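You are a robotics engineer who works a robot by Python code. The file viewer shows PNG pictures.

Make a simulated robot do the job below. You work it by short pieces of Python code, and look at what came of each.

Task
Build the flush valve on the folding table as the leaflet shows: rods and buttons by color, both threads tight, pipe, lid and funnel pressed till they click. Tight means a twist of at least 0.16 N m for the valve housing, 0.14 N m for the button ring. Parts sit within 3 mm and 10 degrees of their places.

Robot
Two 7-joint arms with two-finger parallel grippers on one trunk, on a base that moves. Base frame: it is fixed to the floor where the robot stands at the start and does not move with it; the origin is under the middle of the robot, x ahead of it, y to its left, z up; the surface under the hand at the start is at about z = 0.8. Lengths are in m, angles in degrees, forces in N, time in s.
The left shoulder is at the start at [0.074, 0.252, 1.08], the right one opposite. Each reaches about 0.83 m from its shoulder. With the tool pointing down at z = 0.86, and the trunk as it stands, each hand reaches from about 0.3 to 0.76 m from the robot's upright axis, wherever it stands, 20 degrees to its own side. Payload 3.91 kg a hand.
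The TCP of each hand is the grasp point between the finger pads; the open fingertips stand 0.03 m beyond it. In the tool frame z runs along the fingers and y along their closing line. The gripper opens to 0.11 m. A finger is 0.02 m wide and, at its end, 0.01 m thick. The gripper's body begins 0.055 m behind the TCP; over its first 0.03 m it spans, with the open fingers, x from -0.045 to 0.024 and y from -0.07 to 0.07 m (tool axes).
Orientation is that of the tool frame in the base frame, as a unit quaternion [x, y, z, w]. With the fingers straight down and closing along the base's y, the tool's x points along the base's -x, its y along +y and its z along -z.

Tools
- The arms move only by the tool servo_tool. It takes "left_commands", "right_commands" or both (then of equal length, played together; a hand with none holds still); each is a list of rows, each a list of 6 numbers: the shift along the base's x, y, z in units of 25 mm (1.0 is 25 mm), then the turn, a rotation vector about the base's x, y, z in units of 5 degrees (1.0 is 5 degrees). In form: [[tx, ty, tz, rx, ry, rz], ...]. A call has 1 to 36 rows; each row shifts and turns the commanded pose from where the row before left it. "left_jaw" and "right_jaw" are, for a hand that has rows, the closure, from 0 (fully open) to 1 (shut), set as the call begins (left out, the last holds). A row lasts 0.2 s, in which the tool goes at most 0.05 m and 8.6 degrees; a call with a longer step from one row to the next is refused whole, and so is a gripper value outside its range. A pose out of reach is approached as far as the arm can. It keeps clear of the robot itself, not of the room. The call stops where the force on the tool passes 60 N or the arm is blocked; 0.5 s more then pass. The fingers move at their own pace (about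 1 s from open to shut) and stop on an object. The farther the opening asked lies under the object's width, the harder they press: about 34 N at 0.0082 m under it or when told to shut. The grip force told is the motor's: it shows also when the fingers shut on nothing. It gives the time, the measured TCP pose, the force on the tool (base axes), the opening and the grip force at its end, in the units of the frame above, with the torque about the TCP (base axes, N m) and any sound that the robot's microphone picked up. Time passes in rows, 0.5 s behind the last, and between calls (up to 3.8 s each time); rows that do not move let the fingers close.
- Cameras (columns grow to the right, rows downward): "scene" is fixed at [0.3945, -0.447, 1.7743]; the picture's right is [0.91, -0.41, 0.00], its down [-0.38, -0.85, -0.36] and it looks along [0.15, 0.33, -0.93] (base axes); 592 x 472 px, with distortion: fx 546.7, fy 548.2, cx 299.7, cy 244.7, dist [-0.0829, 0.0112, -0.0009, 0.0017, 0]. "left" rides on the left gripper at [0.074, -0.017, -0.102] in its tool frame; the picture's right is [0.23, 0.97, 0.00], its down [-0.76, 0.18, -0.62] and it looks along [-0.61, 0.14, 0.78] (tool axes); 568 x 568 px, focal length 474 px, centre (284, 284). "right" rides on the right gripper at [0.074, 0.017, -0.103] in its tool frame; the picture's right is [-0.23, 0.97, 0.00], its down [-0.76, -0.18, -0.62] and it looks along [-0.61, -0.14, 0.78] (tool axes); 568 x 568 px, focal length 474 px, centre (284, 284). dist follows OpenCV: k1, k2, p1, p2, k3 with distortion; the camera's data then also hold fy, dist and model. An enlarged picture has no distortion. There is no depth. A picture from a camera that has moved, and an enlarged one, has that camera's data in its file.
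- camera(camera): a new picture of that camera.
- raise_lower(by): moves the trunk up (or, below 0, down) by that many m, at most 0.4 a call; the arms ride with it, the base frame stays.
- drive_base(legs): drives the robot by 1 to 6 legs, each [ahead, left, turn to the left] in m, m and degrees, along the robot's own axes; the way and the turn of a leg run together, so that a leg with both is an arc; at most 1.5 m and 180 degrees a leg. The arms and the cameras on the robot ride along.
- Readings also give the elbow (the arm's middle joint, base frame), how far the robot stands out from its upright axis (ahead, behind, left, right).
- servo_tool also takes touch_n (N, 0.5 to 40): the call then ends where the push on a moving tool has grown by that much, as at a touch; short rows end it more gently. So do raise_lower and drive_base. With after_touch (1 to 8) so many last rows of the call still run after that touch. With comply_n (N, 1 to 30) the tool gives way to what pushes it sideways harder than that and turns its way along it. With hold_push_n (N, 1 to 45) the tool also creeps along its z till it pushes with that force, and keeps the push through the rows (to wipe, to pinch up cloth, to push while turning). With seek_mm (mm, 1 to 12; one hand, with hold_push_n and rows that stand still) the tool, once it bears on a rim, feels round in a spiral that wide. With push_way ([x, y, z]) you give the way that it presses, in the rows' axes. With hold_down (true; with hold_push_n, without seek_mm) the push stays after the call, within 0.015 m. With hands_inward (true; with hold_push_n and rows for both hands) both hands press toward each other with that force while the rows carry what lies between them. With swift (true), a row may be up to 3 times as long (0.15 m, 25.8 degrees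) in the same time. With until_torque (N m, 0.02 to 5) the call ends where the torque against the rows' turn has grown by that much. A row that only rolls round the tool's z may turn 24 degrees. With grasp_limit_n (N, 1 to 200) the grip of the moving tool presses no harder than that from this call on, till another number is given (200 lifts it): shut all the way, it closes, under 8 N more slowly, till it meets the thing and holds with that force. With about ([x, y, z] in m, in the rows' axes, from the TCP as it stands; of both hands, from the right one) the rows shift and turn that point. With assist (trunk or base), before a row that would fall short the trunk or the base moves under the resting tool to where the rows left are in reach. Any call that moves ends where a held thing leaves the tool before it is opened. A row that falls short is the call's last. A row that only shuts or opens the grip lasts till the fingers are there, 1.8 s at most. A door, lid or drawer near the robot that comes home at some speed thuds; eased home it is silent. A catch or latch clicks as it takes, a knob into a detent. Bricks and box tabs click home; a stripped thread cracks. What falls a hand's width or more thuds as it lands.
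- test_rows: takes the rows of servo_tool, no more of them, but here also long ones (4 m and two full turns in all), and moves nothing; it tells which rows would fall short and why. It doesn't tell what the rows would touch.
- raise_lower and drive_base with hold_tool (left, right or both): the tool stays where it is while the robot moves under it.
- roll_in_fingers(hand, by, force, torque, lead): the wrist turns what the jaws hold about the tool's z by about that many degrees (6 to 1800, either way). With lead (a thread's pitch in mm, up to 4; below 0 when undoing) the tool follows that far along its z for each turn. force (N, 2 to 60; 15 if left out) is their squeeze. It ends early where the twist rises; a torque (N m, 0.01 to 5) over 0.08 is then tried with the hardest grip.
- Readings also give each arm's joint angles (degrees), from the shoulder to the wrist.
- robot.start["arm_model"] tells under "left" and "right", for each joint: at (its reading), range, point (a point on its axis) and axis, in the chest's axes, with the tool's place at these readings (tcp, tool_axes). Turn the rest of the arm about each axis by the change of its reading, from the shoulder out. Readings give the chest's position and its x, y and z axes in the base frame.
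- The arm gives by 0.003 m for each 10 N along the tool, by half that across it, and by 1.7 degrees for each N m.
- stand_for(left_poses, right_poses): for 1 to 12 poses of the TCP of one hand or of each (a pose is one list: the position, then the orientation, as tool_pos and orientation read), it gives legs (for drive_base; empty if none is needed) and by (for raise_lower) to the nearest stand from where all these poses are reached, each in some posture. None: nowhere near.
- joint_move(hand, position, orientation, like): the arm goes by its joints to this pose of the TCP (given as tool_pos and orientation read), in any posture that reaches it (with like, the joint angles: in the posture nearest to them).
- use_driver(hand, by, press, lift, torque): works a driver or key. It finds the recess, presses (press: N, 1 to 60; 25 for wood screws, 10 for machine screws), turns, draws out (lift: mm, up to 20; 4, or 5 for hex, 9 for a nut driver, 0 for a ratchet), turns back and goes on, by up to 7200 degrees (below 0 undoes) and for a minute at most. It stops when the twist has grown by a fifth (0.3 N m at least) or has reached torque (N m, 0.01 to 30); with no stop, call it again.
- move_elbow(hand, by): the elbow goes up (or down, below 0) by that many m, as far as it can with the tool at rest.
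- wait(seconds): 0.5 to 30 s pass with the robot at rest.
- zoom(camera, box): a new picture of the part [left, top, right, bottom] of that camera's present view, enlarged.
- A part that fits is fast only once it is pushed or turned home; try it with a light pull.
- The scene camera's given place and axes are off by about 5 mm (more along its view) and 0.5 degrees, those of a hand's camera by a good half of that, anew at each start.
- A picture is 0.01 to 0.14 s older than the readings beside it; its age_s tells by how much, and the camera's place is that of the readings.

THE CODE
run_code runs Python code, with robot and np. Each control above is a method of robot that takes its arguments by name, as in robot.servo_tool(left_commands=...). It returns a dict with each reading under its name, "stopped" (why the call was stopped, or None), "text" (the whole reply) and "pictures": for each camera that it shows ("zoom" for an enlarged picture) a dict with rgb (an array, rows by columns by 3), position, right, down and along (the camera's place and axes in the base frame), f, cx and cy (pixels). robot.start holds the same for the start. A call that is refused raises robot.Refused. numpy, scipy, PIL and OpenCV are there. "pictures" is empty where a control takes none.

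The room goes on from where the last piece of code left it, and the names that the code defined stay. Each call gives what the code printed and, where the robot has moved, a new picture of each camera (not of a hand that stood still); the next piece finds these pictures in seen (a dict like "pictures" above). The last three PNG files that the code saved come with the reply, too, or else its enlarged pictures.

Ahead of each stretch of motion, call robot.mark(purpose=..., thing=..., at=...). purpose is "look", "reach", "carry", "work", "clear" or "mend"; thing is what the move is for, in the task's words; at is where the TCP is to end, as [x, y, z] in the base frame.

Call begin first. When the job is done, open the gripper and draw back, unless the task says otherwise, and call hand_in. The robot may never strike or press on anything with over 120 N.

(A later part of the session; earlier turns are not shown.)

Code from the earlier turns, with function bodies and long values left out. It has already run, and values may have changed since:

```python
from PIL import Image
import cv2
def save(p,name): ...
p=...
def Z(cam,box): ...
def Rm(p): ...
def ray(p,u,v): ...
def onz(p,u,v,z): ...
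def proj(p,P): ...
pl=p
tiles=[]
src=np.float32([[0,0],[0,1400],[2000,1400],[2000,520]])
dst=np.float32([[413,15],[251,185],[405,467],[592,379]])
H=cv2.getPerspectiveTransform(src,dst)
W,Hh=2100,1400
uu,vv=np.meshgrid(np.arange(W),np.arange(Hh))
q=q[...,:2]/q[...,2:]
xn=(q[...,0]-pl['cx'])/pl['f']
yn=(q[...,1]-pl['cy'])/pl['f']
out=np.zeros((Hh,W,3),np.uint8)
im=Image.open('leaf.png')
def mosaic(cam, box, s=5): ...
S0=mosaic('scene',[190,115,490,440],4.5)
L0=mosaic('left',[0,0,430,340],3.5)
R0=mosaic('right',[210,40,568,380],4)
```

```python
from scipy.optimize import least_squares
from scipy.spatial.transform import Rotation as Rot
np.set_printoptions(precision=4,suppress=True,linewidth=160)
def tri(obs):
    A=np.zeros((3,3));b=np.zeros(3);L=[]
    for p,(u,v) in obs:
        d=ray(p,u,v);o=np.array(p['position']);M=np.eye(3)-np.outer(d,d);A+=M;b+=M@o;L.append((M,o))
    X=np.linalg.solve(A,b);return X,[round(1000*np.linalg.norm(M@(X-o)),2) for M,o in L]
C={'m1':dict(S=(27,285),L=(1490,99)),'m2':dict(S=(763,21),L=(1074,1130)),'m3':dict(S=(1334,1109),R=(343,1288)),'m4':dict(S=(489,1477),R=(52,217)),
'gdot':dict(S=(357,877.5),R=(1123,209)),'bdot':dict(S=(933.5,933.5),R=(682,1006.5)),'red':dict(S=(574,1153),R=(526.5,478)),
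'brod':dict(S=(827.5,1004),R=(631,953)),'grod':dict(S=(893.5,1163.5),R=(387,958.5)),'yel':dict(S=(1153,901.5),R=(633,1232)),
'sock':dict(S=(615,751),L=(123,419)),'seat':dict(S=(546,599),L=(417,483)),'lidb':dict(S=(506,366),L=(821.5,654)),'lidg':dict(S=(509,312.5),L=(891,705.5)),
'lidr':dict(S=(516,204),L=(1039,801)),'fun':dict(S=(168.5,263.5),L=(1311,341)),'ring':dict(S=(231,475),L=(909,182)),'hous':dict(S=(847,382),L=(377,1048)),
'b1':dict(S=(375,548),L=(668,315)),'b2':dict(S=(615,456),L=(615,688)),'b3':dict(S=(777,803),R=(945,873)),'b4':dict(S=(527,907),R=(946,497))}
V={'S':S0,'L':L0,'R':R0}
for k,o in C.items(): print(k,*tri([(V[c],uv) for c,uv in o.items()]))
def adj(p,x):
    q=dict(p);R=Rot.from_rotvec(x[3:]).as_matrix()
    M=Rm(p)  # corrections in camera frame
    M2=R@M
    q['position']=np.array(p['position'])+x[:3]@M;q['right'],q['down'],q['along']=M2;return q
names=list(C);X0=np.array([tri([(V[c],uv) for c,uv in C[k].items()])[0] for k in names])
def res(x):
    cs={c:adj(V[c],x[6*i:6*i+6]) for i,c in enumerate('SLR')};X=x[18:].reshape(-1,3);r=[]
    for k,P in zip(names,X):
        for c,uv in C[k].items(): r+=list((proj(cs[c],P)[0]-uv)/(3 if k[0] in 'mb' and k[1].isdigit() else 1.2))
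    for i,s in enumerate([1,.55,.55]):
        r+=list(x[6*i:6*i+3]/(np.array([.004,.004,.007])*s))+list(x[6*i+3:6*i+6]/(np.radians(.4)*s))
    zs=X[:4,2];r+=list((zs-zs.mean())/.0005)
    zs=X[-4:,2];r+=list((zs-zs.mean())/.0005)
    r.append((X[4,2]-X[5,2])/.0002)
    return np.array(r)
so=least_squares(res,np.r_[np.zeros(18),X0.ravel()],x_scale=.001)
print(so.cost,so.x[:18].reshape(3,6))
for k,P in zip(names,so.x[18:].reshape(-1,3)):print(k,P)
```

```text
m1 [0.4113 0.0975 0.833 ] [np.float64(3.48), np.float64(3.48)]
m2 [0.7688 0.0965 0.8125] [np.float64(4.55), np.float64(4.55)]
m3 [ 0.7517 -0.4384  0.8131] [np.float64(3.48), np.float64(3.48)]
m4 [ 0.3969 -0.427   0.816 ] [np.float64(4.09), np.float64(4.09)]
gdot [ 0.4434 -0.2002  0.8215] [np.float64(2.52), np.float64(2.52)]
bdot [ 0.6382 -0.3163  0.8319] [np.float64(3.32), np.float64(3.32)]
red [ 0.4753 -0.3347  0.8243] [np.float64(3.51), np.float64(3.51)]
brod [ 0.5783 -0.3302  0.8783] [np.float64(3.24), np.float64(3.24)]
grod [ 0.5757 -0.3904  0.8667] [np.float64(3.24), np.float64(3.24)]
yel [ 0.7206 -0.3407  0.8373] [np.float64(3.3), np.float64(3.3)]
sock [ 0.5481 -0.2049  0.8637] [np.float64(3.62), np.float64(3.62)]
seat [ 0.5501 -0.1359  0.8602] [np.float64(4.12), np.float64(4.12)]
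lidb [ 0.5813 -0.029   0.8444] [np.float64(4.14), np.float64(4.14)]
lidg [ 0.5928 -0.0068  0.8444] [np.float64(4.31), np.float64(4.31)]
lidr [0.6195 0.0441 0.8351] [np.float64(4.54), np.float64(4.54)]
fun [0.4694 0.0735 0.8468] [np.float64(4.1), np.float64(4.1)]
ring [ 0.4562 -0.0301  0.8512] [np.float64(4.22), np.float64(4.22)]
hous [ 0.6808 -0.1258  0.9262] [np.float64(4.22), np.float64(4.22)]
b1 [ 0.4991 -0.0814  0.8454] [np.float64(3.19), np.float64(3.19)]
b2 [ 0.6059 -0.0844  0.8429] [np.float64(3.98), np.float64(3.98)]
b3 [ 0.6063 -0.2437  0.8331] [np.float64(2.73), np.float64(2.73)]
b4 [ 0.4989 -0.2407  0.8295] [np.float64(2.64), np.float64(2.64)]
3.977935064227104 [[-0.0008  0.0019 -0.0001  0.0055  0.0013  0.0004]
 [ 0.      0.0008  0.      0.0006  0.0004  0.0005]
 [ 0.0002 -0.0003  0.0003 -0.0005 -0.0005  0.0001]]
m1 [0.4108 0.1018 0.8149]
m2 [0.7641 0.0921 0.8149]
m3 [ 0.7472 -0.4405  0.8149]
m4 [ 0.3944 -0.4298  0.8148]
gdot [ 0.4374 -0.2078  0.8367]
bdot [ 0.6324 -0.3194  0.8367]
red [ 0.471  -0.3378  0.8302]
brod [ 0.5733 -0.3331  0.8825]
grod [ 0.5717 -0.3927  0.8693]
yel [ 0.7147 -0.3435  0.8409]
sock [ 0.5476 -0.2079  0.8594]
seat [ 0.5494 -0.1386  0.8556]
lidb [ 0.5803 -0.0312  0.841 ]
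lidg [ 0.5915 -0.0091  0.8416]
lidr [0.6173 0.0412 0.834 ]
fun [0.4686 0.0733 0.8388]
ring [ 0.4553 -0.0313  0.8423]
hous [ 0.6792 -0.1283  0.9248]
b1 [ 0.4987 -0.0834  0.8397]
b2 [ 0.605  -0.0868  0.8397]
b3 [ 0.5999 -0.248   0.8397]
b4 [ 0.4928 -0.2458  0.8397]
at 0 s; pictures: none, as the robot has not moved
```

```python
def Qy(yaw,tilt=None):
    R=Rot.from_euler('z',yaw,degrees=True)*Rot.from_quat([0,1,0,0])
    if tilt is not None: R=Rot.from_rotvec(np.radians(tilt))*R
    return R
def pose(p,yaw): return [float(a) for a in list(p)+list(Qy(yaw).as_quat())]
Sa=adj(S0,so.x[:6])
print('pipe base',onz(Sa,1143,1060,.828),'purple',onz(Sa,1009,768,.818))
for z in [.87,.88,.89,.92,.93,.94,.95,.96]: print(z,onz(Sa,1239,993,z),onz(Sa,1040,722,z),onz(Sa,548,528,z))
RP=[pose([.471,-.338,.85],0),pose([.687,-.265,.89],0),pose([.715,-.3435,.855],0),pose([.69,-.405,.95],0),pose([.69,-.405,.99],0),pose([.549,-.139,1.03],0),pose([.548,-.208,1.02],0),pose([.437,-.208,.85],60)]
LP=[pose([.679,-.128,.92],0),pose([.679,-.128,1.06],0),pose([.549,-.139,1.06],0),pose([.549,-.139,.95],0),pose([.549,-.139,.95],-90),pose([.586,-.02,.86],-27),pose([.455,-.031,.86],0),pose([.469,.073,.86],0),pose([.548,-.208,1.02],-45)]
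for y in [0,30,60,-30]:
    print(y,[ (lambda r:(r.get('legs'),r.get('by')))(robot.stand_for(right_poses=[pose(p[:3],y)])) for p in RP])
for y in [60,30,0,-45,-90,-135]:
    print(y,[ (lambda r:(r.get('legs'),r.get('by')))(robot.stand_for(left_poses=[pose(p[:3],y)])) for p in LP])
print(robot.stand_for(left_poses=LP,right_poses=RP))
```

```text
pipe base [ 0.685  -0.3947  0.828 ] purple [ 0.6967 -0.2689  0.818 ]
0.87 [ 0.7166 -0.39    0.87  ] [ 0.6998 -0.2672  0.87  ] [ 0.5603 -0.1162  0.87  ]
0.88 [ 0.713  -0.3906  0.88  ] [ 0.6964 -0.2692  0.88  ] [ 0.5584 -0.1199  0.88  ]
0.89 [ 0.7094 -0.3913  0.89  ] [ 0.693  -0.2712  0.89  ] [ 0.5566 -0.1236  0.89  ]
0.92 [ 0.6987 -0.3932  0.92  ] [ 0.6828 -0.2772  0.92  ] [ 0.551  -0.1346  0.92  ]
0.93 [ 0.6951 -0.3938  0.93  ] [ 0.6794 -0.2792  0.93  ] [ 0.5492 -0.1383  0.93  ]
0.94 [ 0.6915 -0.3945  0.94  ] [ 0.676  -0.2812  0.94  ] [ 0.5473 -0.142   0.94  ]
0.95 [ 0.6879 -0.3951  0.95  ] [ 0.6726 -0.2832  0.95  ] [ 0.5455 -0.1456  0.95  ]
0.96 [ 0.6844 -0.3958  0.96  ] [ 0.6693 -0.2852  0.96  ] [ 0.5436 -0.1493  0.96  ]
0 [([], 0.0), ([[0.15, 0.0, 0.0]], 0.0), ([[0.15, 0.0, 0.0]], 0.0), ([[0.15, 0.0, 0.0]], 0.0), ([[0.15, 0.0, 0.0]], 0.0), ([], 0.0), ([], 0.0), ([], 0.0)]
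30 [([], 0.0), ([[0.15, 0.0, 0.0]], 0.0), ([[0.15, 0.0, 0.0]], 0.0), ([[0.15, 0.0, 0.0]], 0.0), ([[0.15, 0.0, 0.0]], 0.0), ([], 0.0), ([], 0.0), ([], 0.0)]
60 [([], 0.0), ([[0.15, 0.0, 0.0]], 0.0), ([[0.15, 0.0, 0.0]], 0.0), ([[0.15, 0.0, 0.0]], 0.0), ([[0.15, 0.0, 0.0]], 0.0), ([], 0.0), ([], 0.0), ([], 0.0)]
-30 [([], 0.0), ([[0.15, 0.0, 0.0]], 0.0), ([[0.15, 0.0, 0.0]], 0.0), ([[0.15, 0.0, 0.0]], 0.0), ([[0.15, 0.0, 0.0]], 0.0), ([], 0.0), ([], 0.0), ([], 0.0)]
60 [([[0.15, -0.15, 0.0]], 0.0), ([[0.225, -0.075, 0.0]], 0.0), ([[0.075, -0.15, 0.0]], 0.0), ([[0.075, -0.075, 0.0]], 0.0), ([[0.075, -0.075, 0.0]], 0.0), ([[0.075, 0.0, 0.0]], 0.0), ([], 0.0), ([], 0.0), ([[0.075, -0.075, 0.0], [0.0, 0.0, -15.0]], 0.0)]
30 [([[0.15, -0.15, 0.0]], 0.0), ([[0.225, -0.075, 0.0]], 0.0), ([[0.075, -0.15, 0.0]], 0.0), ([[0.075, -0.075, 0.0]], 0.0), ([[0.075, -0.075, 0.0]], 0.0), ([[0.075, 0.0, 0.0]], 0.0), ([], 0.0), ([], 0.0), ([[0.075, -0.075, 0.0], [0.0, 0.0, -15.0]], 0.0)]
0 [([[0.15, -0.15, 0.0]], 0.0), ([[0.225, -0.075, 0.0]], 0.0), ([[0.075, -0.15, 0.0]], 0.0), ([[0.075, -0.075, 0.0]], 0.0), ([[0.075, -0.075, 0.0]], 0.0), ([[0.075, 0.0, 0.0]], 0.0), ([], 0.0), ([], 0.0), ([[0.075, -0.075, 0.0], [0.0, 0.0, -15.0]], 0.0)]
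-45 [([[0.15, -0.15, 0.0]], 0.0), ([[0.225, -0.075, 0.0]], 0.0), ([[0.075, -0.15, 0.0]], 0.0), ([[0.075, -0.075, 0.0]], 0.0), ([[0.075, -0.075, 0.0]], 0.0), ([[0.075, 0.0, 0.0]], 0.0), ([], 0.0), ([], 0.0), ([[0.075, -0.075, 0.0], [0.0, 0.0, -15.0]], 0.0)]
-90 [([[0.15, -0.15, 0.0]], 0.0), ([[0.225, -0.075, 0.0]], 0.0), ([[0.075, -0.15, 0.0]], 0.0), ([[0.075, -0.075, 0.0]], 0.0), ([[0.075, -0.075, 0.0]], 0.0), ([[0.075, 0.0, 0.0]], 0.0), ([], 0.0), ([], 0.0), ([[0.075, -0.075, 0.0], [0.0, 0.0, -15.0]], 0.0)]
-135 [([[0.15, -0.15, 0.0]], 0.0), ([[0.225, -0.075, 0.0]], 0.0), ([[0.075, -0.15, 0.0]], 0.0), ([[0.075, -0.075, 0.0]], 0.0), ([[0.075, -0.075, 0.0]], 0.0), ([[0.075, 0.0, 0.0]], 0.0), ([], 0.0), ([], 0.0), ([[0.075, -0.075, 0.0], [0.0, 0.0, -15.0]], 0.0)]
{'stopped': None, 'text': 'legs: [[0.15, -0.15, 0.0]]\nby: 0.1', 'legs': [[0.15, -0.15, 0.0]], 'by': 0.1, 'pictures': {}}
at 0 s; pictures: scene
```

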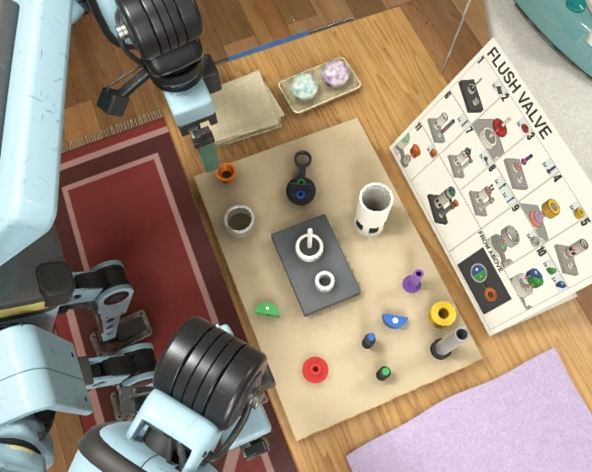

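```python
sc=robot.start['pictures']['scene']
M=mosaic('scene',[0,0,330,472],2.5);save(M,'a1.png')
for uv,zs in [((150,325),[0.02]),((132,297),[.1,.3,.4]),((72,40),[1.2,1.3,1.4]),((55,180),[1.2,1.3,1.4]),((85,400),[1.0,1.1,1.2])]:
    print(uv,[onz(sc,*uv,z) for z in zs])
rc=robot.start['pictures']['right']
for uv in [(118,22),(0,75),(95,70),(112,88),(450,0)]: print(uv,[onz(rc,*uv,z) for z in (0,.4,.75)])
```

```text
(150, 325) [array([0.1077, 0.1163, 0.02  ])]
(132, 297) [array([0.0968, 0.2005, 0.1   ]), array([0.1323, 0.1231, 0.3   ]), array([0.1501, 0.0844, 0.4   ])]
(72, 40) [array([0.3242, 0.1539, 1.2   ]), array([0.3364, 0.0493, 1.3   ]), array([ 0.3487, -0.0553,  1.4   ])]
(55, 180) [array([ 0.2502, -0.0476,  1.2   ]), array([ 0.2753, -0.1171,  1.3   ]), array([ 0.3005, -0.1867,  1.4   ])]
(85, 400) [array([ 0.1485, -0.2625,  1.    ]), array([ 0.1803, -0.2863,  1.1   ]), array([ 0.212 , -0.3102,  1.2   ])]
(118, 22) [array([ 0.3984, -0.7715,  0.    ]), array([ 0.3606, -0.6361,  0.4   ]), array([ 0.3275, -0.5176,  0.75  ])]
(0, 75) [array([ 0.44  , -1.1079,  0.    ]), array([ 0.3888, -0.8645,  0.4   ]), array([ 0.3441, -0.6515,  0.75  ])]
(95, 70) [array([ 0.4828, -0.8729,  0.    ]), array([ 0.4179, -0.7049,  0.4   ]), array([ 0.3611, -0.5579,  0.75  ])]
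(112, 88) [array([ 0.5317, -0.8511,  0.    ]), array([ 0.4511, -0.6901,  0.4   ]), array([ 0.3806, -0.5493,  0.75  ])]
(450, 0) [array([ 0.5284, -0.0166,  0.    ]), array([ 0.4488, -0.1235,  0.4   ]), array([ 0.3792, -0.2171,  0.75  ])]
at 0 s; pictures: a1.png
```

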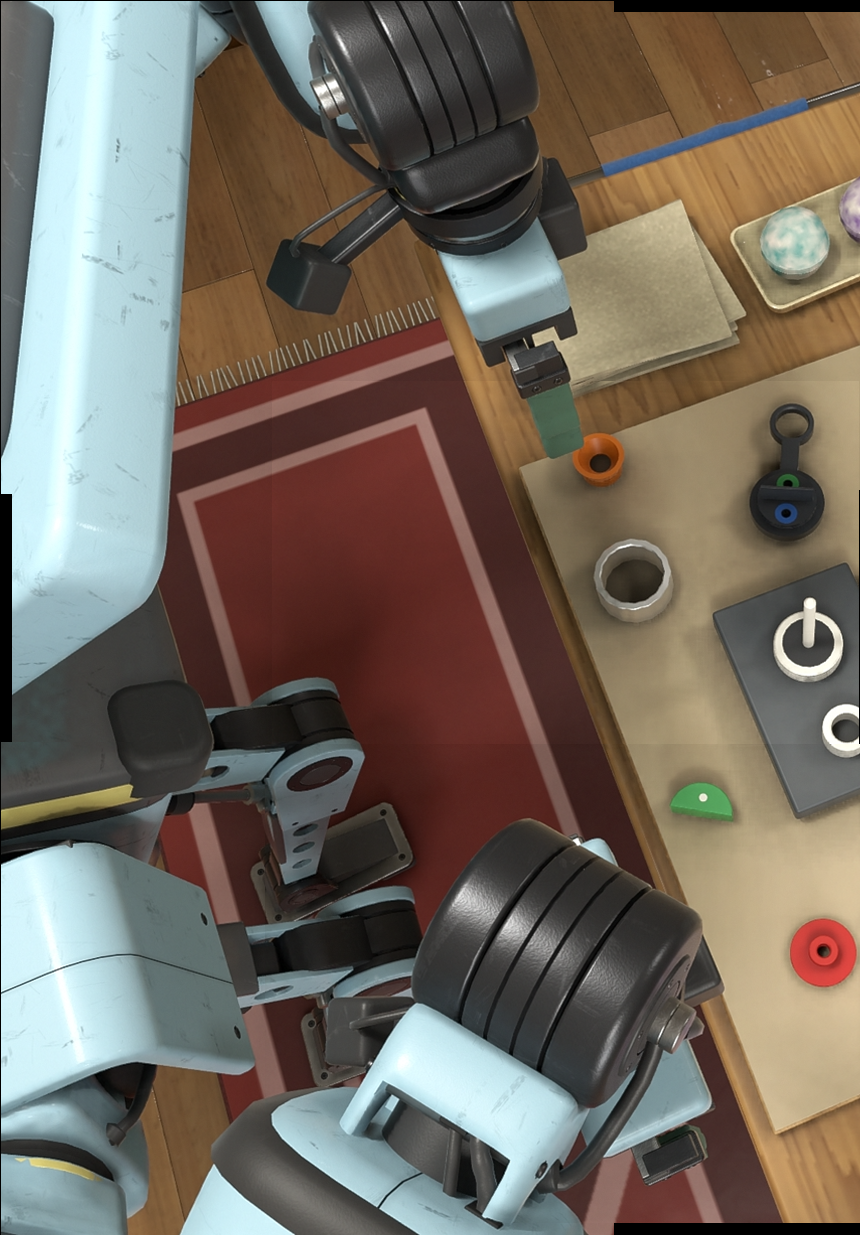

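```python
st0=robot.start
S0h=mosaic('scene',[195,135,480,400],6)
robot.mark(purpose='reach',thing='stand at the folding table for the flush valve parts',at=[0.354,-0.366,1.142])
r=robot.raise_lower(by=0.1,hold_tool='both');print(r['text'])
print(robot.stand_for(left_poses=LP,right_poses=RP)['text'])
```

```text
clock: 2.2
left_tool_pos: [0.4325, -0.0157, 1.1587]
left_orientation: [0.0, 1.0, 0.0, 0.0]
left_ft_force: [0.8, -0.4, 0.5]
left_torque: [-0.04, 0.01, -0.02]
left_gripper_width: 0.1102
left_grasp_force: 0.0
left_joint angles: [124.9, 9.1, -77.1, 90.1, -76.5, 104.5, -95.6]
left_elbow: [0.3747, 0.2729, 1.2647]
right_tool_pos: [0.354, -0.366, 1.1415]
right_orientation: [0.001, 1.0, 0.0, -0.001]
right_ft_force: [-0.1, 0.2, -0.3]
right_torque: [0.01, 0.03, 0.0]
right_gripper_width: 0.1098
right_grasp_force: 0.0
right_joint angles: [14.8, 118.8, 20.9, 123.4, 120.6, -84.3, 38.9]
right_elbow: [0.0982, -0.5372, 1.351]
trunk travel left (down, up): [-0.443, 0.071]
robot x, y, heading: [-0.0019, -0.0016, -0.2]
stands out: [0.48, 0.28, 0.339, 0.619]
chest position: [0.0321, 0.0006, 1.1898]
chest axes: [[0.9283, 0.0, -0.3718], [0.0, 1.0, 0.0], [0.3718, 0.0, 0.9283]]
legs: None
by: None
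at 2 s; pictures: scene, 155_zoom.png, 156_zoom.png, 157_zoom.png
```

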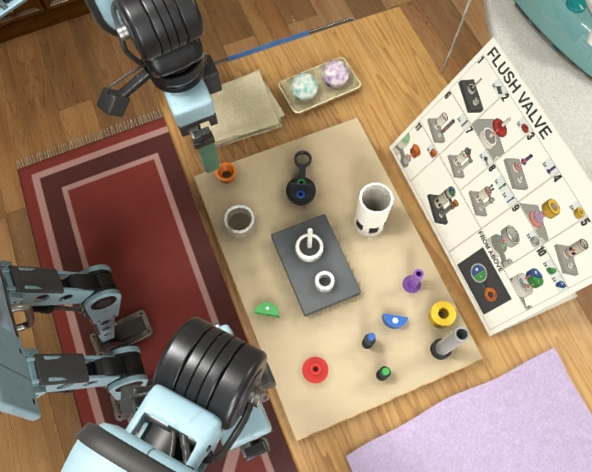

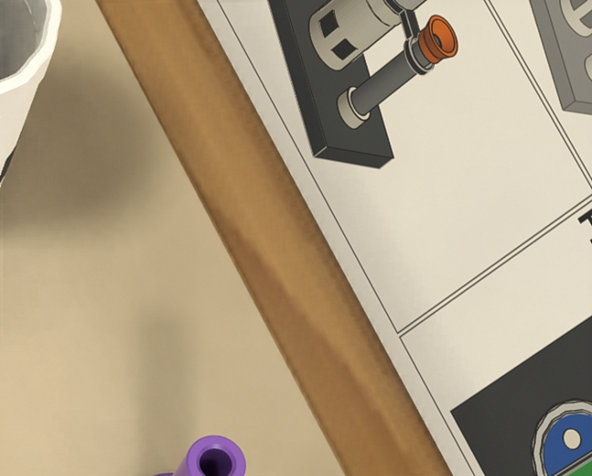

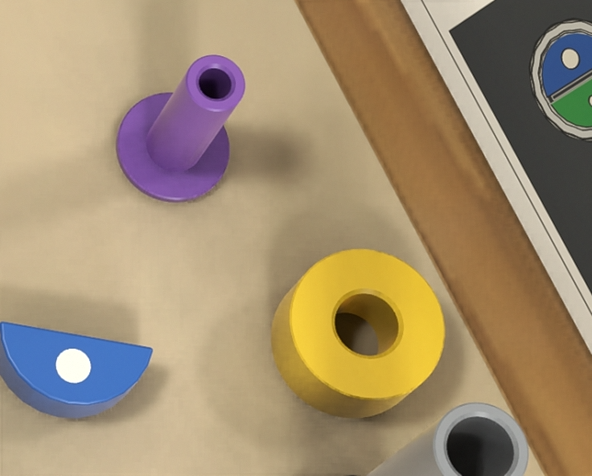

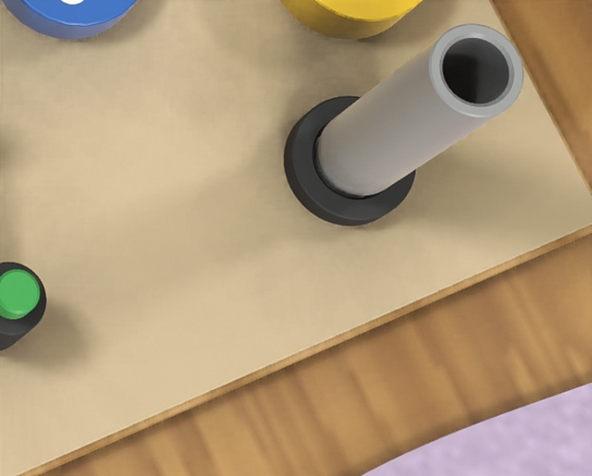

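```python
AM=robot.start['arm_model'];last=r
def fk(h,q):
    m=AM[h];R=np.eye(3);t=np.zeros(3);pts=[]
    for i in range(7):
        p=np.array(m['point'][i]);a=np.array(m['axis'][i]);pts.append(R@p+t)
        Ri=cv2.Rodrigues(a/np.linalg.norm(a)*np.radians(q[i]-m['at'][i]))[0]
        t=t+R@(p-Ri@p);R=R@Ri
    return R@np.array(m['tcp'])+t,R@np.array(m['tool_axes']).T,np.array(pts)
def chest(r=None):
    r=r or last;return np.array(r['chest position']),np.array(r['chest axes']).T
def ik(h,p,R,q0,ch=None):
    c,Rc=ch or chest();lo,hi=np.array(AM[h]['range']).T
    pc=Rc.T@(np.array(p)-c);Rt=Rc.T@R.as_matrix();q0=np.clip(q0,lo+1,hi-1)
    def f(q):
        a,b,_=fk(h,q);return np.r_[(a-pc)*1000,(b-Rt).ravel()*100,(q-q0)*.002]
    s=least_squares(f,q0,bounds=(lo,hi));return s.x,np.linalg.norm(s.fun[:12]),c+Rc@fk(h,s.x)[2][3]
for h in ['left','right']:
    c,Rc=chest();print(c+Rc@fk(h,last[h+'_joint angles'])[0])
for d in [(.15,-.15),(.17,-.15)]:
    c,Rc=chest();ch=(c+[d[0],d[1],0],Rc);print(d)
    for h,PP in (('left',LP),('right',RP)):
        for p in PP:
            q,e,el=ik(h,p[:3],Rot.from_quat(p[3:]),last[h+'_joint angles'],ch);print(h,p[:3],q.round(0),round(e,1),el.round(2))
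```

```text
[ 0.4323 -0.0151  1.1584]
[ 0.3543 -0.3648  1.142 ]
(0.15, -0.15)
left [0.679, -0.128, 0.92] [ 105.   12.  -93.   78.  -95.   84. -113.] 0.0 [0.53 0.14 1.14]
left [0.679, -0.128, 1.06] [ 116.   12.  -85.   78.  -87.   97. -113.] 0.0 [0.53 0.14 1.21]
left [0.549, -0.139, 1.06] [116.  16. -83. 107. -84.  97. -88.] 0.0 [0.53 0.17 1.21]
left [0.549, -0.139, 0.95] [106.  17. -91. 108. -96.  89. -89.] 0.0 [0.53 0.17 1.15]
left [0.549, -0.139, 0.95] [ 120.   14. -106.  110.  -90.   75. -172.] 10.8 [0.53 0.16 1.22]
left [0.586, -0.02, 0.86] [ 101.   34.  -99.  108. -104.   78. -131.] 0.0 [0.49 0.26 1.12]
left [0.455, -0.031, 0.86] [  94.   36. -100.  132. -114.   85.  -82.] 0.0 [0.47 0.27 1.09]
left [0.469, 0.073, 0.86] [  96.   57. -101.  135. -114.   79.  -99.] 0.0 [0.4  0.37 1.12]
left [0.548, -0.208, 1.02] [ 113.    5.  -86.   98.  -88.   93. -132.] 0.0 [0.53 0.1  1.19]
right [0.471, -0.338, 0.85] [-53. 145.  41. 133.  70. -53.  99.] 0.0 [ 0.48 -0.58  1.23]
right [0.687, -0.265, 0.89] [-66. 147.  70.  96.  89. -60.  63.] 36.0 [ 0.5  -0.56  1.18]
right [0.715, -0.3435, 0.855] [-66. 147.  63.  85.  94. -59.  51.] 18.3 [ 0.49 -0.56  1.18]
right [0.69, -0.405, 0.95] [-43. 147.  42.  91. 114. -59.  42.] 0.0 [ 0.47 -0.57  1.29]
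right [0.69, -0.405, 0.99] [-37. 147.  42.  92. 118. -62.  41.] 0.0 [ 0.46 -0.57  1.31]
right [0.549, -0.139, 1.03] [-64. 147.  90. 121.  92. -68.  89.] 68.5 [ 0.5  -0.56  1.2 ]
right [0.548, -0.208, 1.02] [-64. 147.  90. 120.  93. -82.  87.] 26.8 [ 0.5  -0.56  1.2 ]
right [0.437, -0.208, 0.85] [-66. 147.  58. 134.  67. -53.  46.] 48.8 [ 0.49 -0.56  1.18]
(0.17, -0.15)
left [0.679, -0.128, 0.92] [ 105.   13.  -93.   83.  -96.   85. -109.] 0.0 [0.55 0.15 1.14]
left [0.679, -0.128, 1.06] [ 116.   13.  -84.   84.  -86.   97. -109.] 0.0 [0.55 0.15 1.21]
left [0.549, -0.139, 1.06] [116.  16. -82. 111. -83.  97. -85.] 0.0 [0.55 0.17 1.21]
left [0.549, -0.139, 0.95] [106.  17. -91. 112. -96.  89. -85.] 0.0 [0.55 0.17 1.15]
left [0.549, -0.139, 0.95] [ 118.   15. -104.  112.  -90.   77. -172.] 4.2 [0.55 0.16 1.21]
left [0.586, -0.02, 0.86] [ 100.   35. -100.  112. -105.   78. -127.] 0.0 [0.5  0.27 1.12]
left [0.455, -0.031, 0.86] [  93.   36. -101.  135. -116.   86.  -78.] 0.0 [0.49 0.27 1.09]
left [0.469, 0.073, 0.86] [  95.   58. -102.  139. -116.   80.  -96.] 0.0 [0.41 0.37 1.12]
left [0.548, -0.208, 1.02] [ 113.    5.  -86.  101.  -88.   94. -128.] 0.0 [0.55 0.1  1.19]
right [0.471, -0.338, 0.85] [-55. 144.  42. 136.  66. -55. 103.] 0.0 [ 0.5  -0.58  1.23]
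right [0.687, -0.265, 0.89] [-66. 147.  70.  99.  88. -62.  66.] 29.6 [ 0.52 -0.56  1.18]
right [0.715, -0.3435, 0.855] [-66. 147.  63.  88.  93. -61.  54.] 10.1 [ 0.51 -0.56  1.18]
right [0.69, -0.405, 0.95] [-39. 147.  38.  97. 115. -56.  44.] 0.0 [ 0.48 -0.57  1.3 ]
right [0.69, -0.405, 0.99] [-34. 147.  38.  97. 119. -59.  42.] 0.0 [ 0.47 -0.57  1.33]
right [0.549, -0.139, 1.03] [-64. 147.  90. 124.  92. -68.  91.] 67.2 [ 0.52 -0.56  1.2 ]
right [0.548, -0.208, 1.02] [-64. 147.  90. 123.  94. -82.  90.] 25.4 [ 0.52 -0.56  1.21]
right [0.437, -0.208, 0.85] [-66. 147.  57. 137.  65. -52.  49.] 51.2 [ 0.51 -0.56  1.18]
at 2 s; pictures: none, as the robot has not moved
```

```python
for d in [(.13,-.12),(.14,-.15)]:
    c,Rc=chest();ch=(c+[d[0],d[1],0],Rc);print(d)
    for h,PP,q0 in (('left',LP,[105,20,-93,80,-95,84,-100]),('right',RP+[pose([.47,-.338,1.0],0),pose([.49,-.5,1.14],0)],[105,20,93,80,95,-84,100])):
        for p in PP:
            q,e,el=ik(h,p[:3],Rot.from_quat(p[3:]),q0,ch);print(h,p[:3],q.round(0),round(e,1),el.round(2))
print(robot.stand_for(right_poses=RP)['text']);print(robot.stand_for(left_poses=LP)['text'])
print(robot.stand_for(right_poses=RP[:-1],left_poses=LP[:6])['text'])
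```

```text
(0.13, -0.12)
left [0.679, -0.128, 0.92] [ 105.    5.  -93.   67.  -95.   84. -117.] 0.0 [0.51 0.13 1.14]
left [0.679, -0.128, 1.06] [ 117.    5.  -86.   67.  -87.   96. -117.] 0.0 [0.51 0.13 1.22]
left [0.549, -0.139, 1.06] [118.  11. -85.  99. -83.  95. -92.] 0.0 [0.51 0.17 1.22]
left [0.549, -0.139, 0.95] [108.  11. -93. 100. -95.  87. -91.] 0.0 [0.51 0.17 1.16]
left [0.549, -0.139, 0.95] [ 120.    9. -106.  103.  -90.   75. -172.] 16.2 [0.51 0.16 1.22]
left [0.586, -0.02, 0.86] [ 102.   28. -100.  101. -102.   77. -131.] 0.0 [0.48 0.26 1.12]
left [0.455, -0.031, 0.86] [  97.   30. -101.  126. -111.   83.  -82.] 0.0 [0.47 0.27 1.1 ]
left [0.469, 0.073, 0.86] [  98.   50. -102.  131. -112.   79.  -96.] 0.0 [0.41 0.37 1.12]
left [0.548, -0.208, 1.02] [ 114.   -1.  -87.   88.  -88.   93. -136.] 0.0 [0.51 0.1  1.19]
right [0.471, -0.338, 0.85] [  40.   38.  -36.  130.   46. -115.   55.] 0.0 [ 0.29 -0.56  0.93]
right [0.687, -0.265, 0.89] [  71.   13.  -39.   81.   40. -112.   38.] 0.0 [ 0.44 -0.43  0.99]
right [0.715, -0.3435, 0.855] [  69.   17.  -33.   72.   36. -107.   25.] 0.0 [ 0.43 -0.45  0.98]
right [0.69, -0.405, 0.95] [  75.   31.  -36.   85.   53. -115.   30.] 0.0 [ 0.43 -0.53  1.03]
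right [0.69, -0.405, 0.99] [  83.   35.  -43.   86.   61. -115.   34.] 0.0 [ 0.44 -0.54  1.06]
right [0.549, -0.139, 1.03] [  94.   13.  -64.  105.   78. -115.   86.] 0.0 [ 0.5  -0.42  1.1 ]
right [0.548, -0.208, 1.02] [  91.   24.  -61.  113.   79. -115.   82.] 0.0 [ 0.48 -0.48  1.09]
right [0.437, -0.208, 0.85] [  58.   26.  -65.  128.   48. -113.   22.] 0.0 [ 0.38 -0.49  0.94]
right [0.47, -0.338, 1.0] [  77.   49.  -49.  137.   84. -115.   79.] 0.0 [ 0.39 -0.61  1.06]
right [0.49, -0.5, 1.14] [ 109.   76.  -58.  121.  106. -115.   49.] 0.0 [ 0.29 -0.69  1.19]
(0.14, -0.15)
left [0.679, -0.128, 0.92] [ 105.   11.  -93.   75.  -95.   84. -115.] 0.0 [0.52 0.14 1.14]
left [0.679, -0.128, 1.06] [ 117.   11.  -86.   75.  -86.   96. -115.] 0.0 [0.52 0.14 1.21]
left [0.549, -0.139, 1.06] [118.  16. -85. 105. -83.  95. -91.] 0.0 [0.52 0.17 1.22]
left [0.549, -0.139, 0.95] [108.  16. -93. 106. -95.  87. -90.] 0.0 [0.52 0.17 1.16]
left [0.549, -0.139, 0.95] [ 121.   14. -107.  109.  -90.   74. -172.] 14.1 [0.52 0.16 1.23]
left [0.586, -0.02, 0.86] [ 102.   33. -101.  106. -103.   77. -132.] 0.0 [0.48 0.26 1.13]
left [0.455, -0.031, 0.86] [  97.   36. -102.  130. -113.   83.  -83.] 0.0 [0.47 0.27 1.1 ]
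left [0.469, 0.073, 0.86] [  98.   56. -103.  133. -113.   78.  -99.] 0.0 [0.39 0.36 1.13]
left [0.548, -0.208, 1.02] [ 114.    5.  -87.   96.  -88.   93. -134.] 0.0 [0.52 0.1  1.19]
right [0.471, -0.338, 0.85] [  43.   36.  -42.  131.   46. -115.   62.] 0.0 [ 0.32 -0.58  0.93]
right [0.687, -0.265, 0.89] [  71.   11.  -42.   81.   40. -112.   42.] 0.0 [ 0.46 -0.45  0.98]
right [0.715, -0.3435, 0.855] [  68.   16.  -35.   75.   37. -107.   29.] 0.0 [ 0.44 -0.47  0.98]
right [0.69, -0.405, 0.95] [  76.   30.  -39.   88.   55. -115.   36.] 0.0 [ 0.44 -0.55  1.03]
right [0.69, -0.405, 0.99] [  83.   33.  -45.   89.   63. -115.   40.] 0.0 [ 0.45 -0.57  1.06]
right [0.549, -0.139, 1.03] [  95.    8.  -65.  103.   77. -115.   89.] 0.0 [ 0.51 -0.42  1.1 ]
right [0.548, -0.208, 1.02] [  92.   19.  -63.  112.   79. -115.   86.] 0.0 [ 0.5  -0.49  1.09]
right [0.437, -0.208, 0.85] [  61.   22.  -70.  126.   48. -112.   27.] 0.0 [ 0.4  -0.5   0.94]
right [0.47, -0.338, 1.0] [  80.   44.  -54.  138.   84. -115.   86.] 0.0 [ 0.42 -0.61  1.06]
right [0.49, -0.5, 1.14] [ 108.   73.  -56.  125.  108. -115.   56.] 0.0 [ 0.31 -0.71  1.19]
legs: [[0.15, 0.0, 0.0]]
by: 0.0
legs: [[0.225, -0.075, 0.0]]
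by: 0.0
legs: [[0.225, -0.225, 0.0]]
by: 0.0
at 2 s; pictures: scene
```

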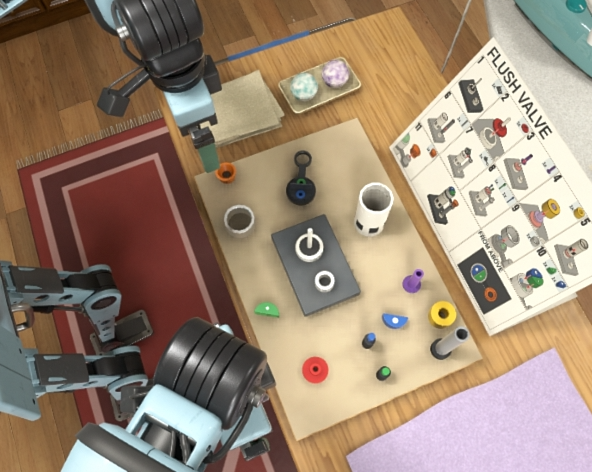

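```python
robot.mark(purpose='reach',thing='stand at the folding table for the flush valve parts',at=[0.514,-0.496,1.142])
last=robot.drive_base(legs=[[0.16,-0.13,0]],hold_tool='left');print(last['text'])
```

```text
clock: 6.4
left_tool_pos: [0.4306, -0.0146, 1.1605]
left_orientation: [0.0, 1.0, 0.0, 0.0]
left_ft_force: [-1.0, 0.1, 0.5]
left_torque: [0.03, 0.04, 0.02]
left_gripper_width: 0.1102
left_grasp_force: 0.0
left_joint angles: [125.4, 28.7, -69.3, 127.5, -63.3, 103.3, -75.6]
left_elbow: [0.4771, 0.2783, 1.2673]
right_tool_pos: [0.487, -0.4727, 1.1435]
right_orientation: [0.001, 1.0, 0.0, 0.0]
right_ft_force: [-1.0, -0.2, -0.5]
right_torque: [-0.01, -0.03, 0.01]
right_gripper_width: 0.1098
right_grasp_force: 0.1
right_joint angles: [14.7, 118.8, 20.9, 123.3, 120.6, -84.2, 38.9]
right_elbow: [0.233, -0.6453, 1.3495]
trunk travel left (down, up): [-0.443, 0.072]
robot x, y, heading: [0.1352, -0.1094, -0.0]
stands out: [0.416, 0.28, 0.457, 0.619]
chest position: [0.1656, -0.1083, 1.1911]
chest axes: [[0.929, -0.0001, -0.3702], [0.0, 1.0, -0.0003], [0.3702, 0.0003, 0.929]]
cut short: leg 1
at 6 s; pictures: scene, right
```

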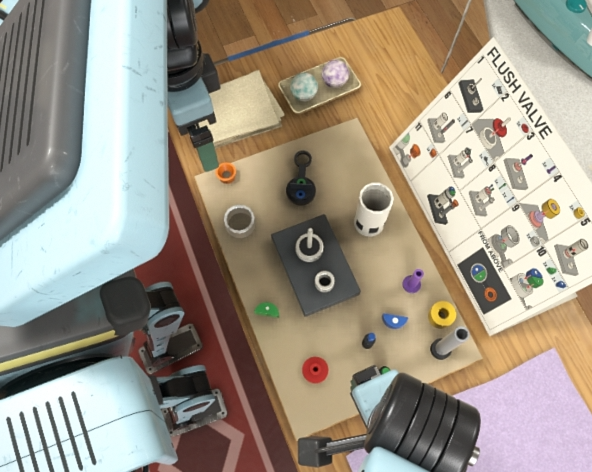

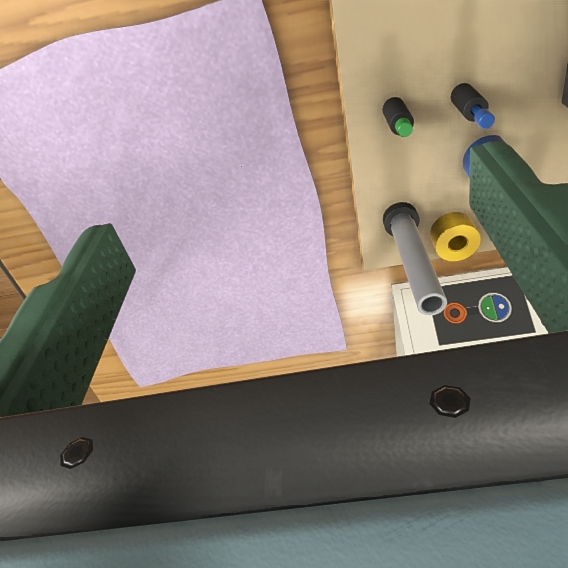

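```python
R1=mosaic('right',[330,60,530,340],5);save(R1,'R1.png')
from scipy.interpolate import CubicSpline
def cur(h): return np.array(last[h+'_tool_pos']),Rot.from_quat(last[h+'_orientation'])
def path_rows(p0,R0,wps,v=0.03,w=8.0,rad=0.03,n=None):
    # polyline with rounded corners, eased at both ends; wps: (pos, Rot or None)
    P=[np.array(p0,float)]+[np.array(a[0],float) for a in wps];Rs=[R0]
    for a in wps: Rs.append(a[1] if a[1] is not None else Rs[-1])
    U=[np.r_[p,i] for i,p in enumerate(P)];D=[U[0]]
    for i in range(1,len(U)-1):
        la=np.linalg.norm(P[i]-P[i-1]);lb=np.linalg.norm(P[i+1]-P[i])
        a=U[i]+(U[i-1]-U[i])*min(.45,rad/max(la,1e-6));b=U[i]+(U[i+1]-U[i])*min(.45,rad/max(lb,1e-6))
        s=D[-1];D+=[s+(a-s)*t for t in np.linspace(0,1,20)[1:]]
        D+=[(1-t)**2*a+2*t*(1-t)*U[i]+t*t*b for t in np.linspace(0,1,20)[1:]]
    s=D[-1];D+=[s+(U[-1]-s)*t for t in np.linspace(0,1,20)[1:]];D=np.array(D)
    def RR(u):
        i=min(int(u),len(Rs)-2);return Rot.from_rotvec((Rs[i+1]*Rs[i].inv()).as_rotvec()*(u-i))*Rs[i]
    Rd=[RR(u) for u in D[:,3]]
    c=np.r_[0,np.cumsum([max(np.linalg.norm(D[i+1,:3]-D[i,:3])/v,np.degrees((Rd[i+1]*Rd[i].inv()).magnitude())/w,1e-9) for i in range(len(D)-1)])]
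    def prof(n): 
        k=np.arange(n);return np.minimum(1,np.minimum(k+1,n-k)/2.5)
    if n is None:
        n=1
        while prof(n).sum()<c[-1]: n+=1
    s=np.r_[0,np.cumsum(prof(n))]/prof(n).sum()*c[-1]
    X=np.array([np.interp(s,c,D[:,j]) for j in range(4)]).T;Rx=[RR(u) for u in X[:,3]]
    return [[float(a) for a in np.r_[(X[i+1,:3]-X[i,:3])/.025,np.degrees((Rx[i+1]*Rx[i].inv()).as_rotvec())/5]] for i in range(n)]
def rows_to(h,wps,**k): return path_rows(*cur(h),wps,**k)
STD=set(robot.start.keys())
def brief(r,hs=('left','right')):
    for h in hs:
        R=Rot.from_quat(r[h+'_orientation'])*Qy(0).inv()
        print(h,r[h+'_tool_pos'],'yaw,rx,ry',R.as_euler('zxy',degrees=True).round(2),'F',r[h+'_ft_force'],'T',r[h+'_torque'],'w',r[h+'_gripper_width'],'g',r[h+'_grasp_force'],'q',r[h+'_joint angles'])
    ex=[l for l in r['text'].split('\n') if l.split(':')[0] not in STD]
    print('  t',r['clock'],'stopped',r['stopped'],ex)
def sv(h,rows,jaw=None,**k):
    global last
    a={h+'_commands':rows}
    if jaw is not None:a[h+'_jaw']=float(jaw)
    r=robot.servo_tool(**a,**k);last={**last,**r};brief(r,[h]);return r
def J(wd): return float(np.clip(1-wd/0.11,0,1))
def mark(p,t,at): robot.mark(purpose=p,thing=t,at=[float(round(a,4)) for a in at])
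rows=rows_to('right',[([.471,-.338,.93],Qy(0))]);print(len(rows))
print(robot.test_rows(right_commands=rows)['text'])
def longrows(h,PP):
    p,R=cur(h);o=[]
    for q,Q in PP:
        o.append([float(a) for a in np.r_[(np.array(q)-p)/.025,np.degrees((Q*R.inv()).as_rotvec())/5]]);p,R=np.array(q),Q
    return o
print(robot.test_rows(right_commands=longrows('right',[(p,Qy(0)) for p in [[.471,-.338,.93],[.471,-.338,.85],[.549,-.139,1.0],[.549,-.139,.89],[.697,-.269,.9],[.715,-.343,.85],[.685,-.395,.97]]]))['text'])
for y in [0,30,60]:
  for q0 in ([95,40,-90,130,105,-84,80],[85,40,-75,130,95,-94,80]):
    print(y,*ik('right',[.471,-.338,.94],Qy(y),q0))
```

```text
11
every row is in reach
right hand would fall short: row 3, 4, 5, 6 (row 3: joint 1, 2 at its end (1 is at the shoulder); short by 0.099 m and 0.0 degrees; another posture of the arm reaches the last pose; with assist the robot looks for a place from which the rows are in reach)
0 [101.1874  59.3318 -90.1035 136.7273  79.6328 -87.6205  77.6111] 0.011304386221206518 [ 0.3764 -0.6313  1.1481]
0 [ 87.303   58.365  -74.6241 136.7288  77.2353 -95.183   76.0654] 0.011304322753219373 [ 0.3688 -0.6286  1.1088]
30 [102.3954  59.3266 -91.4471 136.7267  79.8279 -86.9729  47.7248] 0.010731548220231755 [ 0.377  -0.6313  1.1515]
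30 [ 88.794   58.5705 -76.293  136.7282  77.5135 -94.343   46.2504] 0.010731545897542511 [ 0.3697 -0.6292  1.1132]
60 [103.5662  59.3064 -92.7491 136.7245  80.0165 -86.3443  17.8326] 0.009875340607241642 [ 0.3776 -0.6312  1.1547]
60 [ 90.2044  58.7405 -77.8689 136.726   77.7707 -93.5576  16.4187] 0.00987536304345197 [ 0.3705 -0.6296  1.1172]
at 6 s; pictures: scene, R1.png
```

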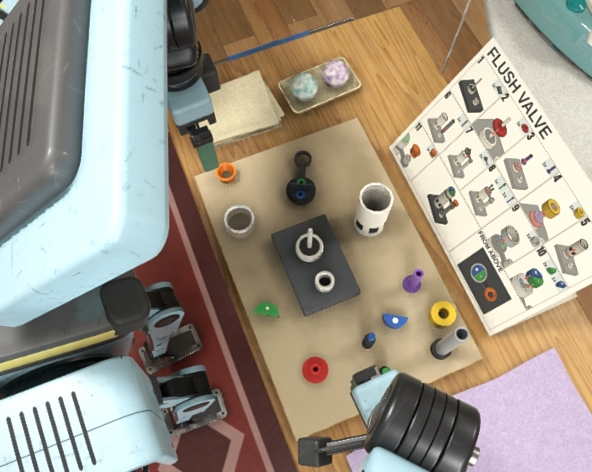

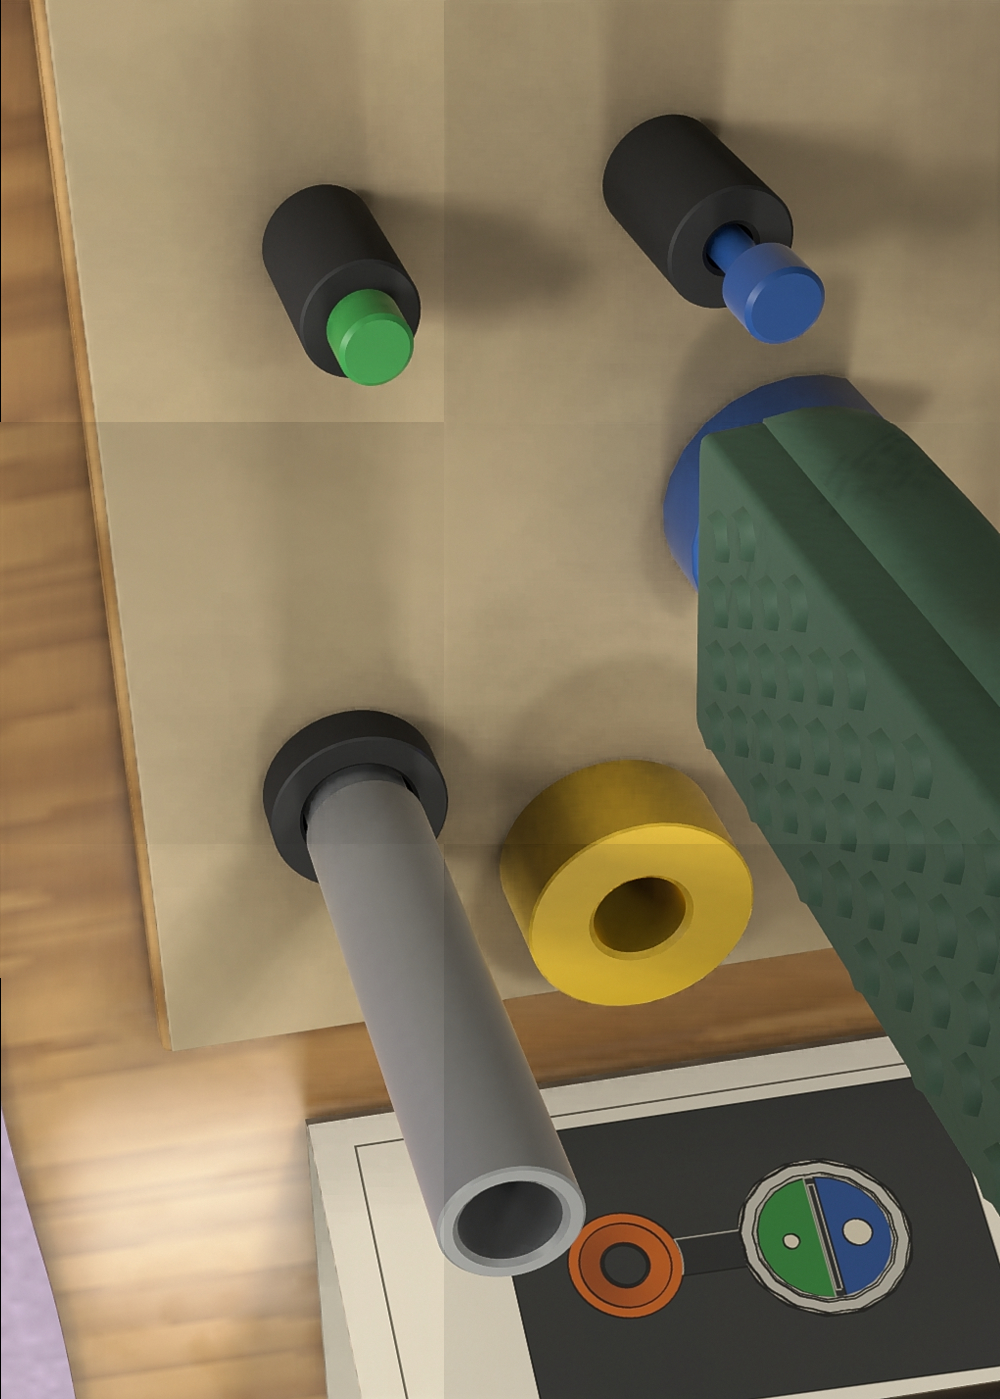

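```python
q1,_,_=ik('right',[.468,-.345,.99],Qy(0),[95,55,-82,135,80,-90,78]);q0=np.array(last['right_joint angles']);c,Rc=chest()
pp=np.array([c+Rc@fk('right',q0+(q1-q0)*t)[0] for t in np.linspace(0,1,11)]);print(q1);print(pp)
if pp[:,2].min()>.97 and pp[:,0].max()<.6:
    mark('reach','red seal',[.468,-.345,.99])
    r=robot.joint_move(hand='right',position=[.468,-.345,.99],orientation=[0,1,0,0],like=[float(a) for a in q1]);last={**last,**r};brief(r)
```

```text
[100.3095  60.763  -78.2002 138.4148  87.6552 -95.3224  76.9664]
[[ 0.4885 -0.4738  1.1437]
 [ 0.4756 -0.499   1.1254]
 [ 0.4652 -0.5111  1.1023]
 [ 0.4587 -0.5106  1.0772]
 [ 0.4565 -0.4988  1.053 ]
 [ 0.4576 -0.4782  1.032 ]
 [ 0.4606 -0.4514  1.0154]
 [ 0.4638 -0.4217  1.0036]
 [ 0.4663 -0.3922  0.9961]
 [ 0.4675 -0.3658  0.9919]
 [ 0.468  -0.345   0.99  ]]
left [0.4306, -0.0145, 1.1596] yaw,rx,ry [0. 0. 0.] F [-0.4, 0.6, -0.2] T [0.01, 0.02, 0.0] w 0.1102 g 0.1 q [125.4, 28.6, -69.3, 127.5, -63.3, 103.3, -75.6]
right [0.4686, -0.3444, 0.9894] yaw,rx,ry [-0.11  0.11  0.11] F [0.0, 1.0, 0.0] T [0.0, 0.01, 0.02] w 0.1098 g 0.0 q [98.0, 60.6, -75.7, 138.3, 87.3, -96.4, 76.7]
  t 10.1 stopped None []
at 10 s; pictures: scene, right
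```

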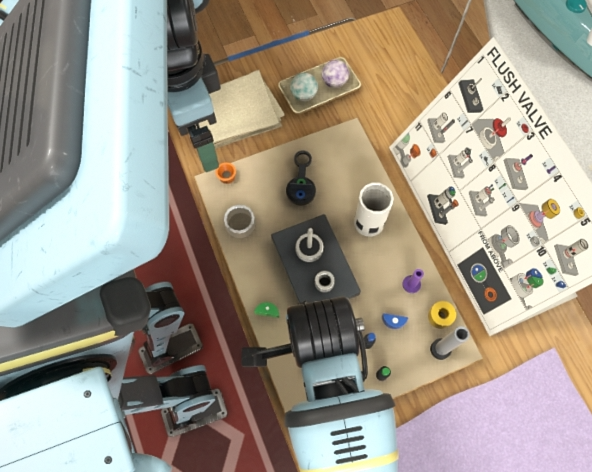

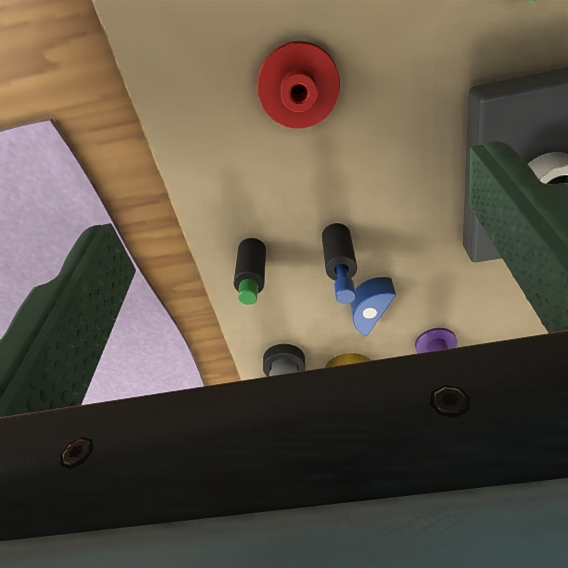

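```python
def snap(h,box=None,s=4):
    M=mosaic(h,box or [0,0,568,400],s)
    if h!='scene': M['tcp']=cur(h);M['w']=last[h+'_gripper_width']
    return M
def crop(M,box,scale=1):
    x0,y0,x1,y1=[int(a) for a in box];x0=max(x0,0);y0=max(y0,0);d=dict(M);im=M['rgb'][y0:y1,x0:x1]
    d['rgb']=cv2.resize(im,None,fx=scale,fy=scale,interpolation=cv2.INTER_AREA if scale<1 else cv2.INTER_CUBIC) if scale!=1 else im.copy()
    d['f']=M['f']*scale;d['cx']=(M['cx']-x0)*scale;d['cy']=(M['cy']-y0)*scale;return d
R2=snap('right');save(crop(R2,[880,100,1900,1500]),'a1.png')
```

```text
at 10 s; pictures: a1.png
```

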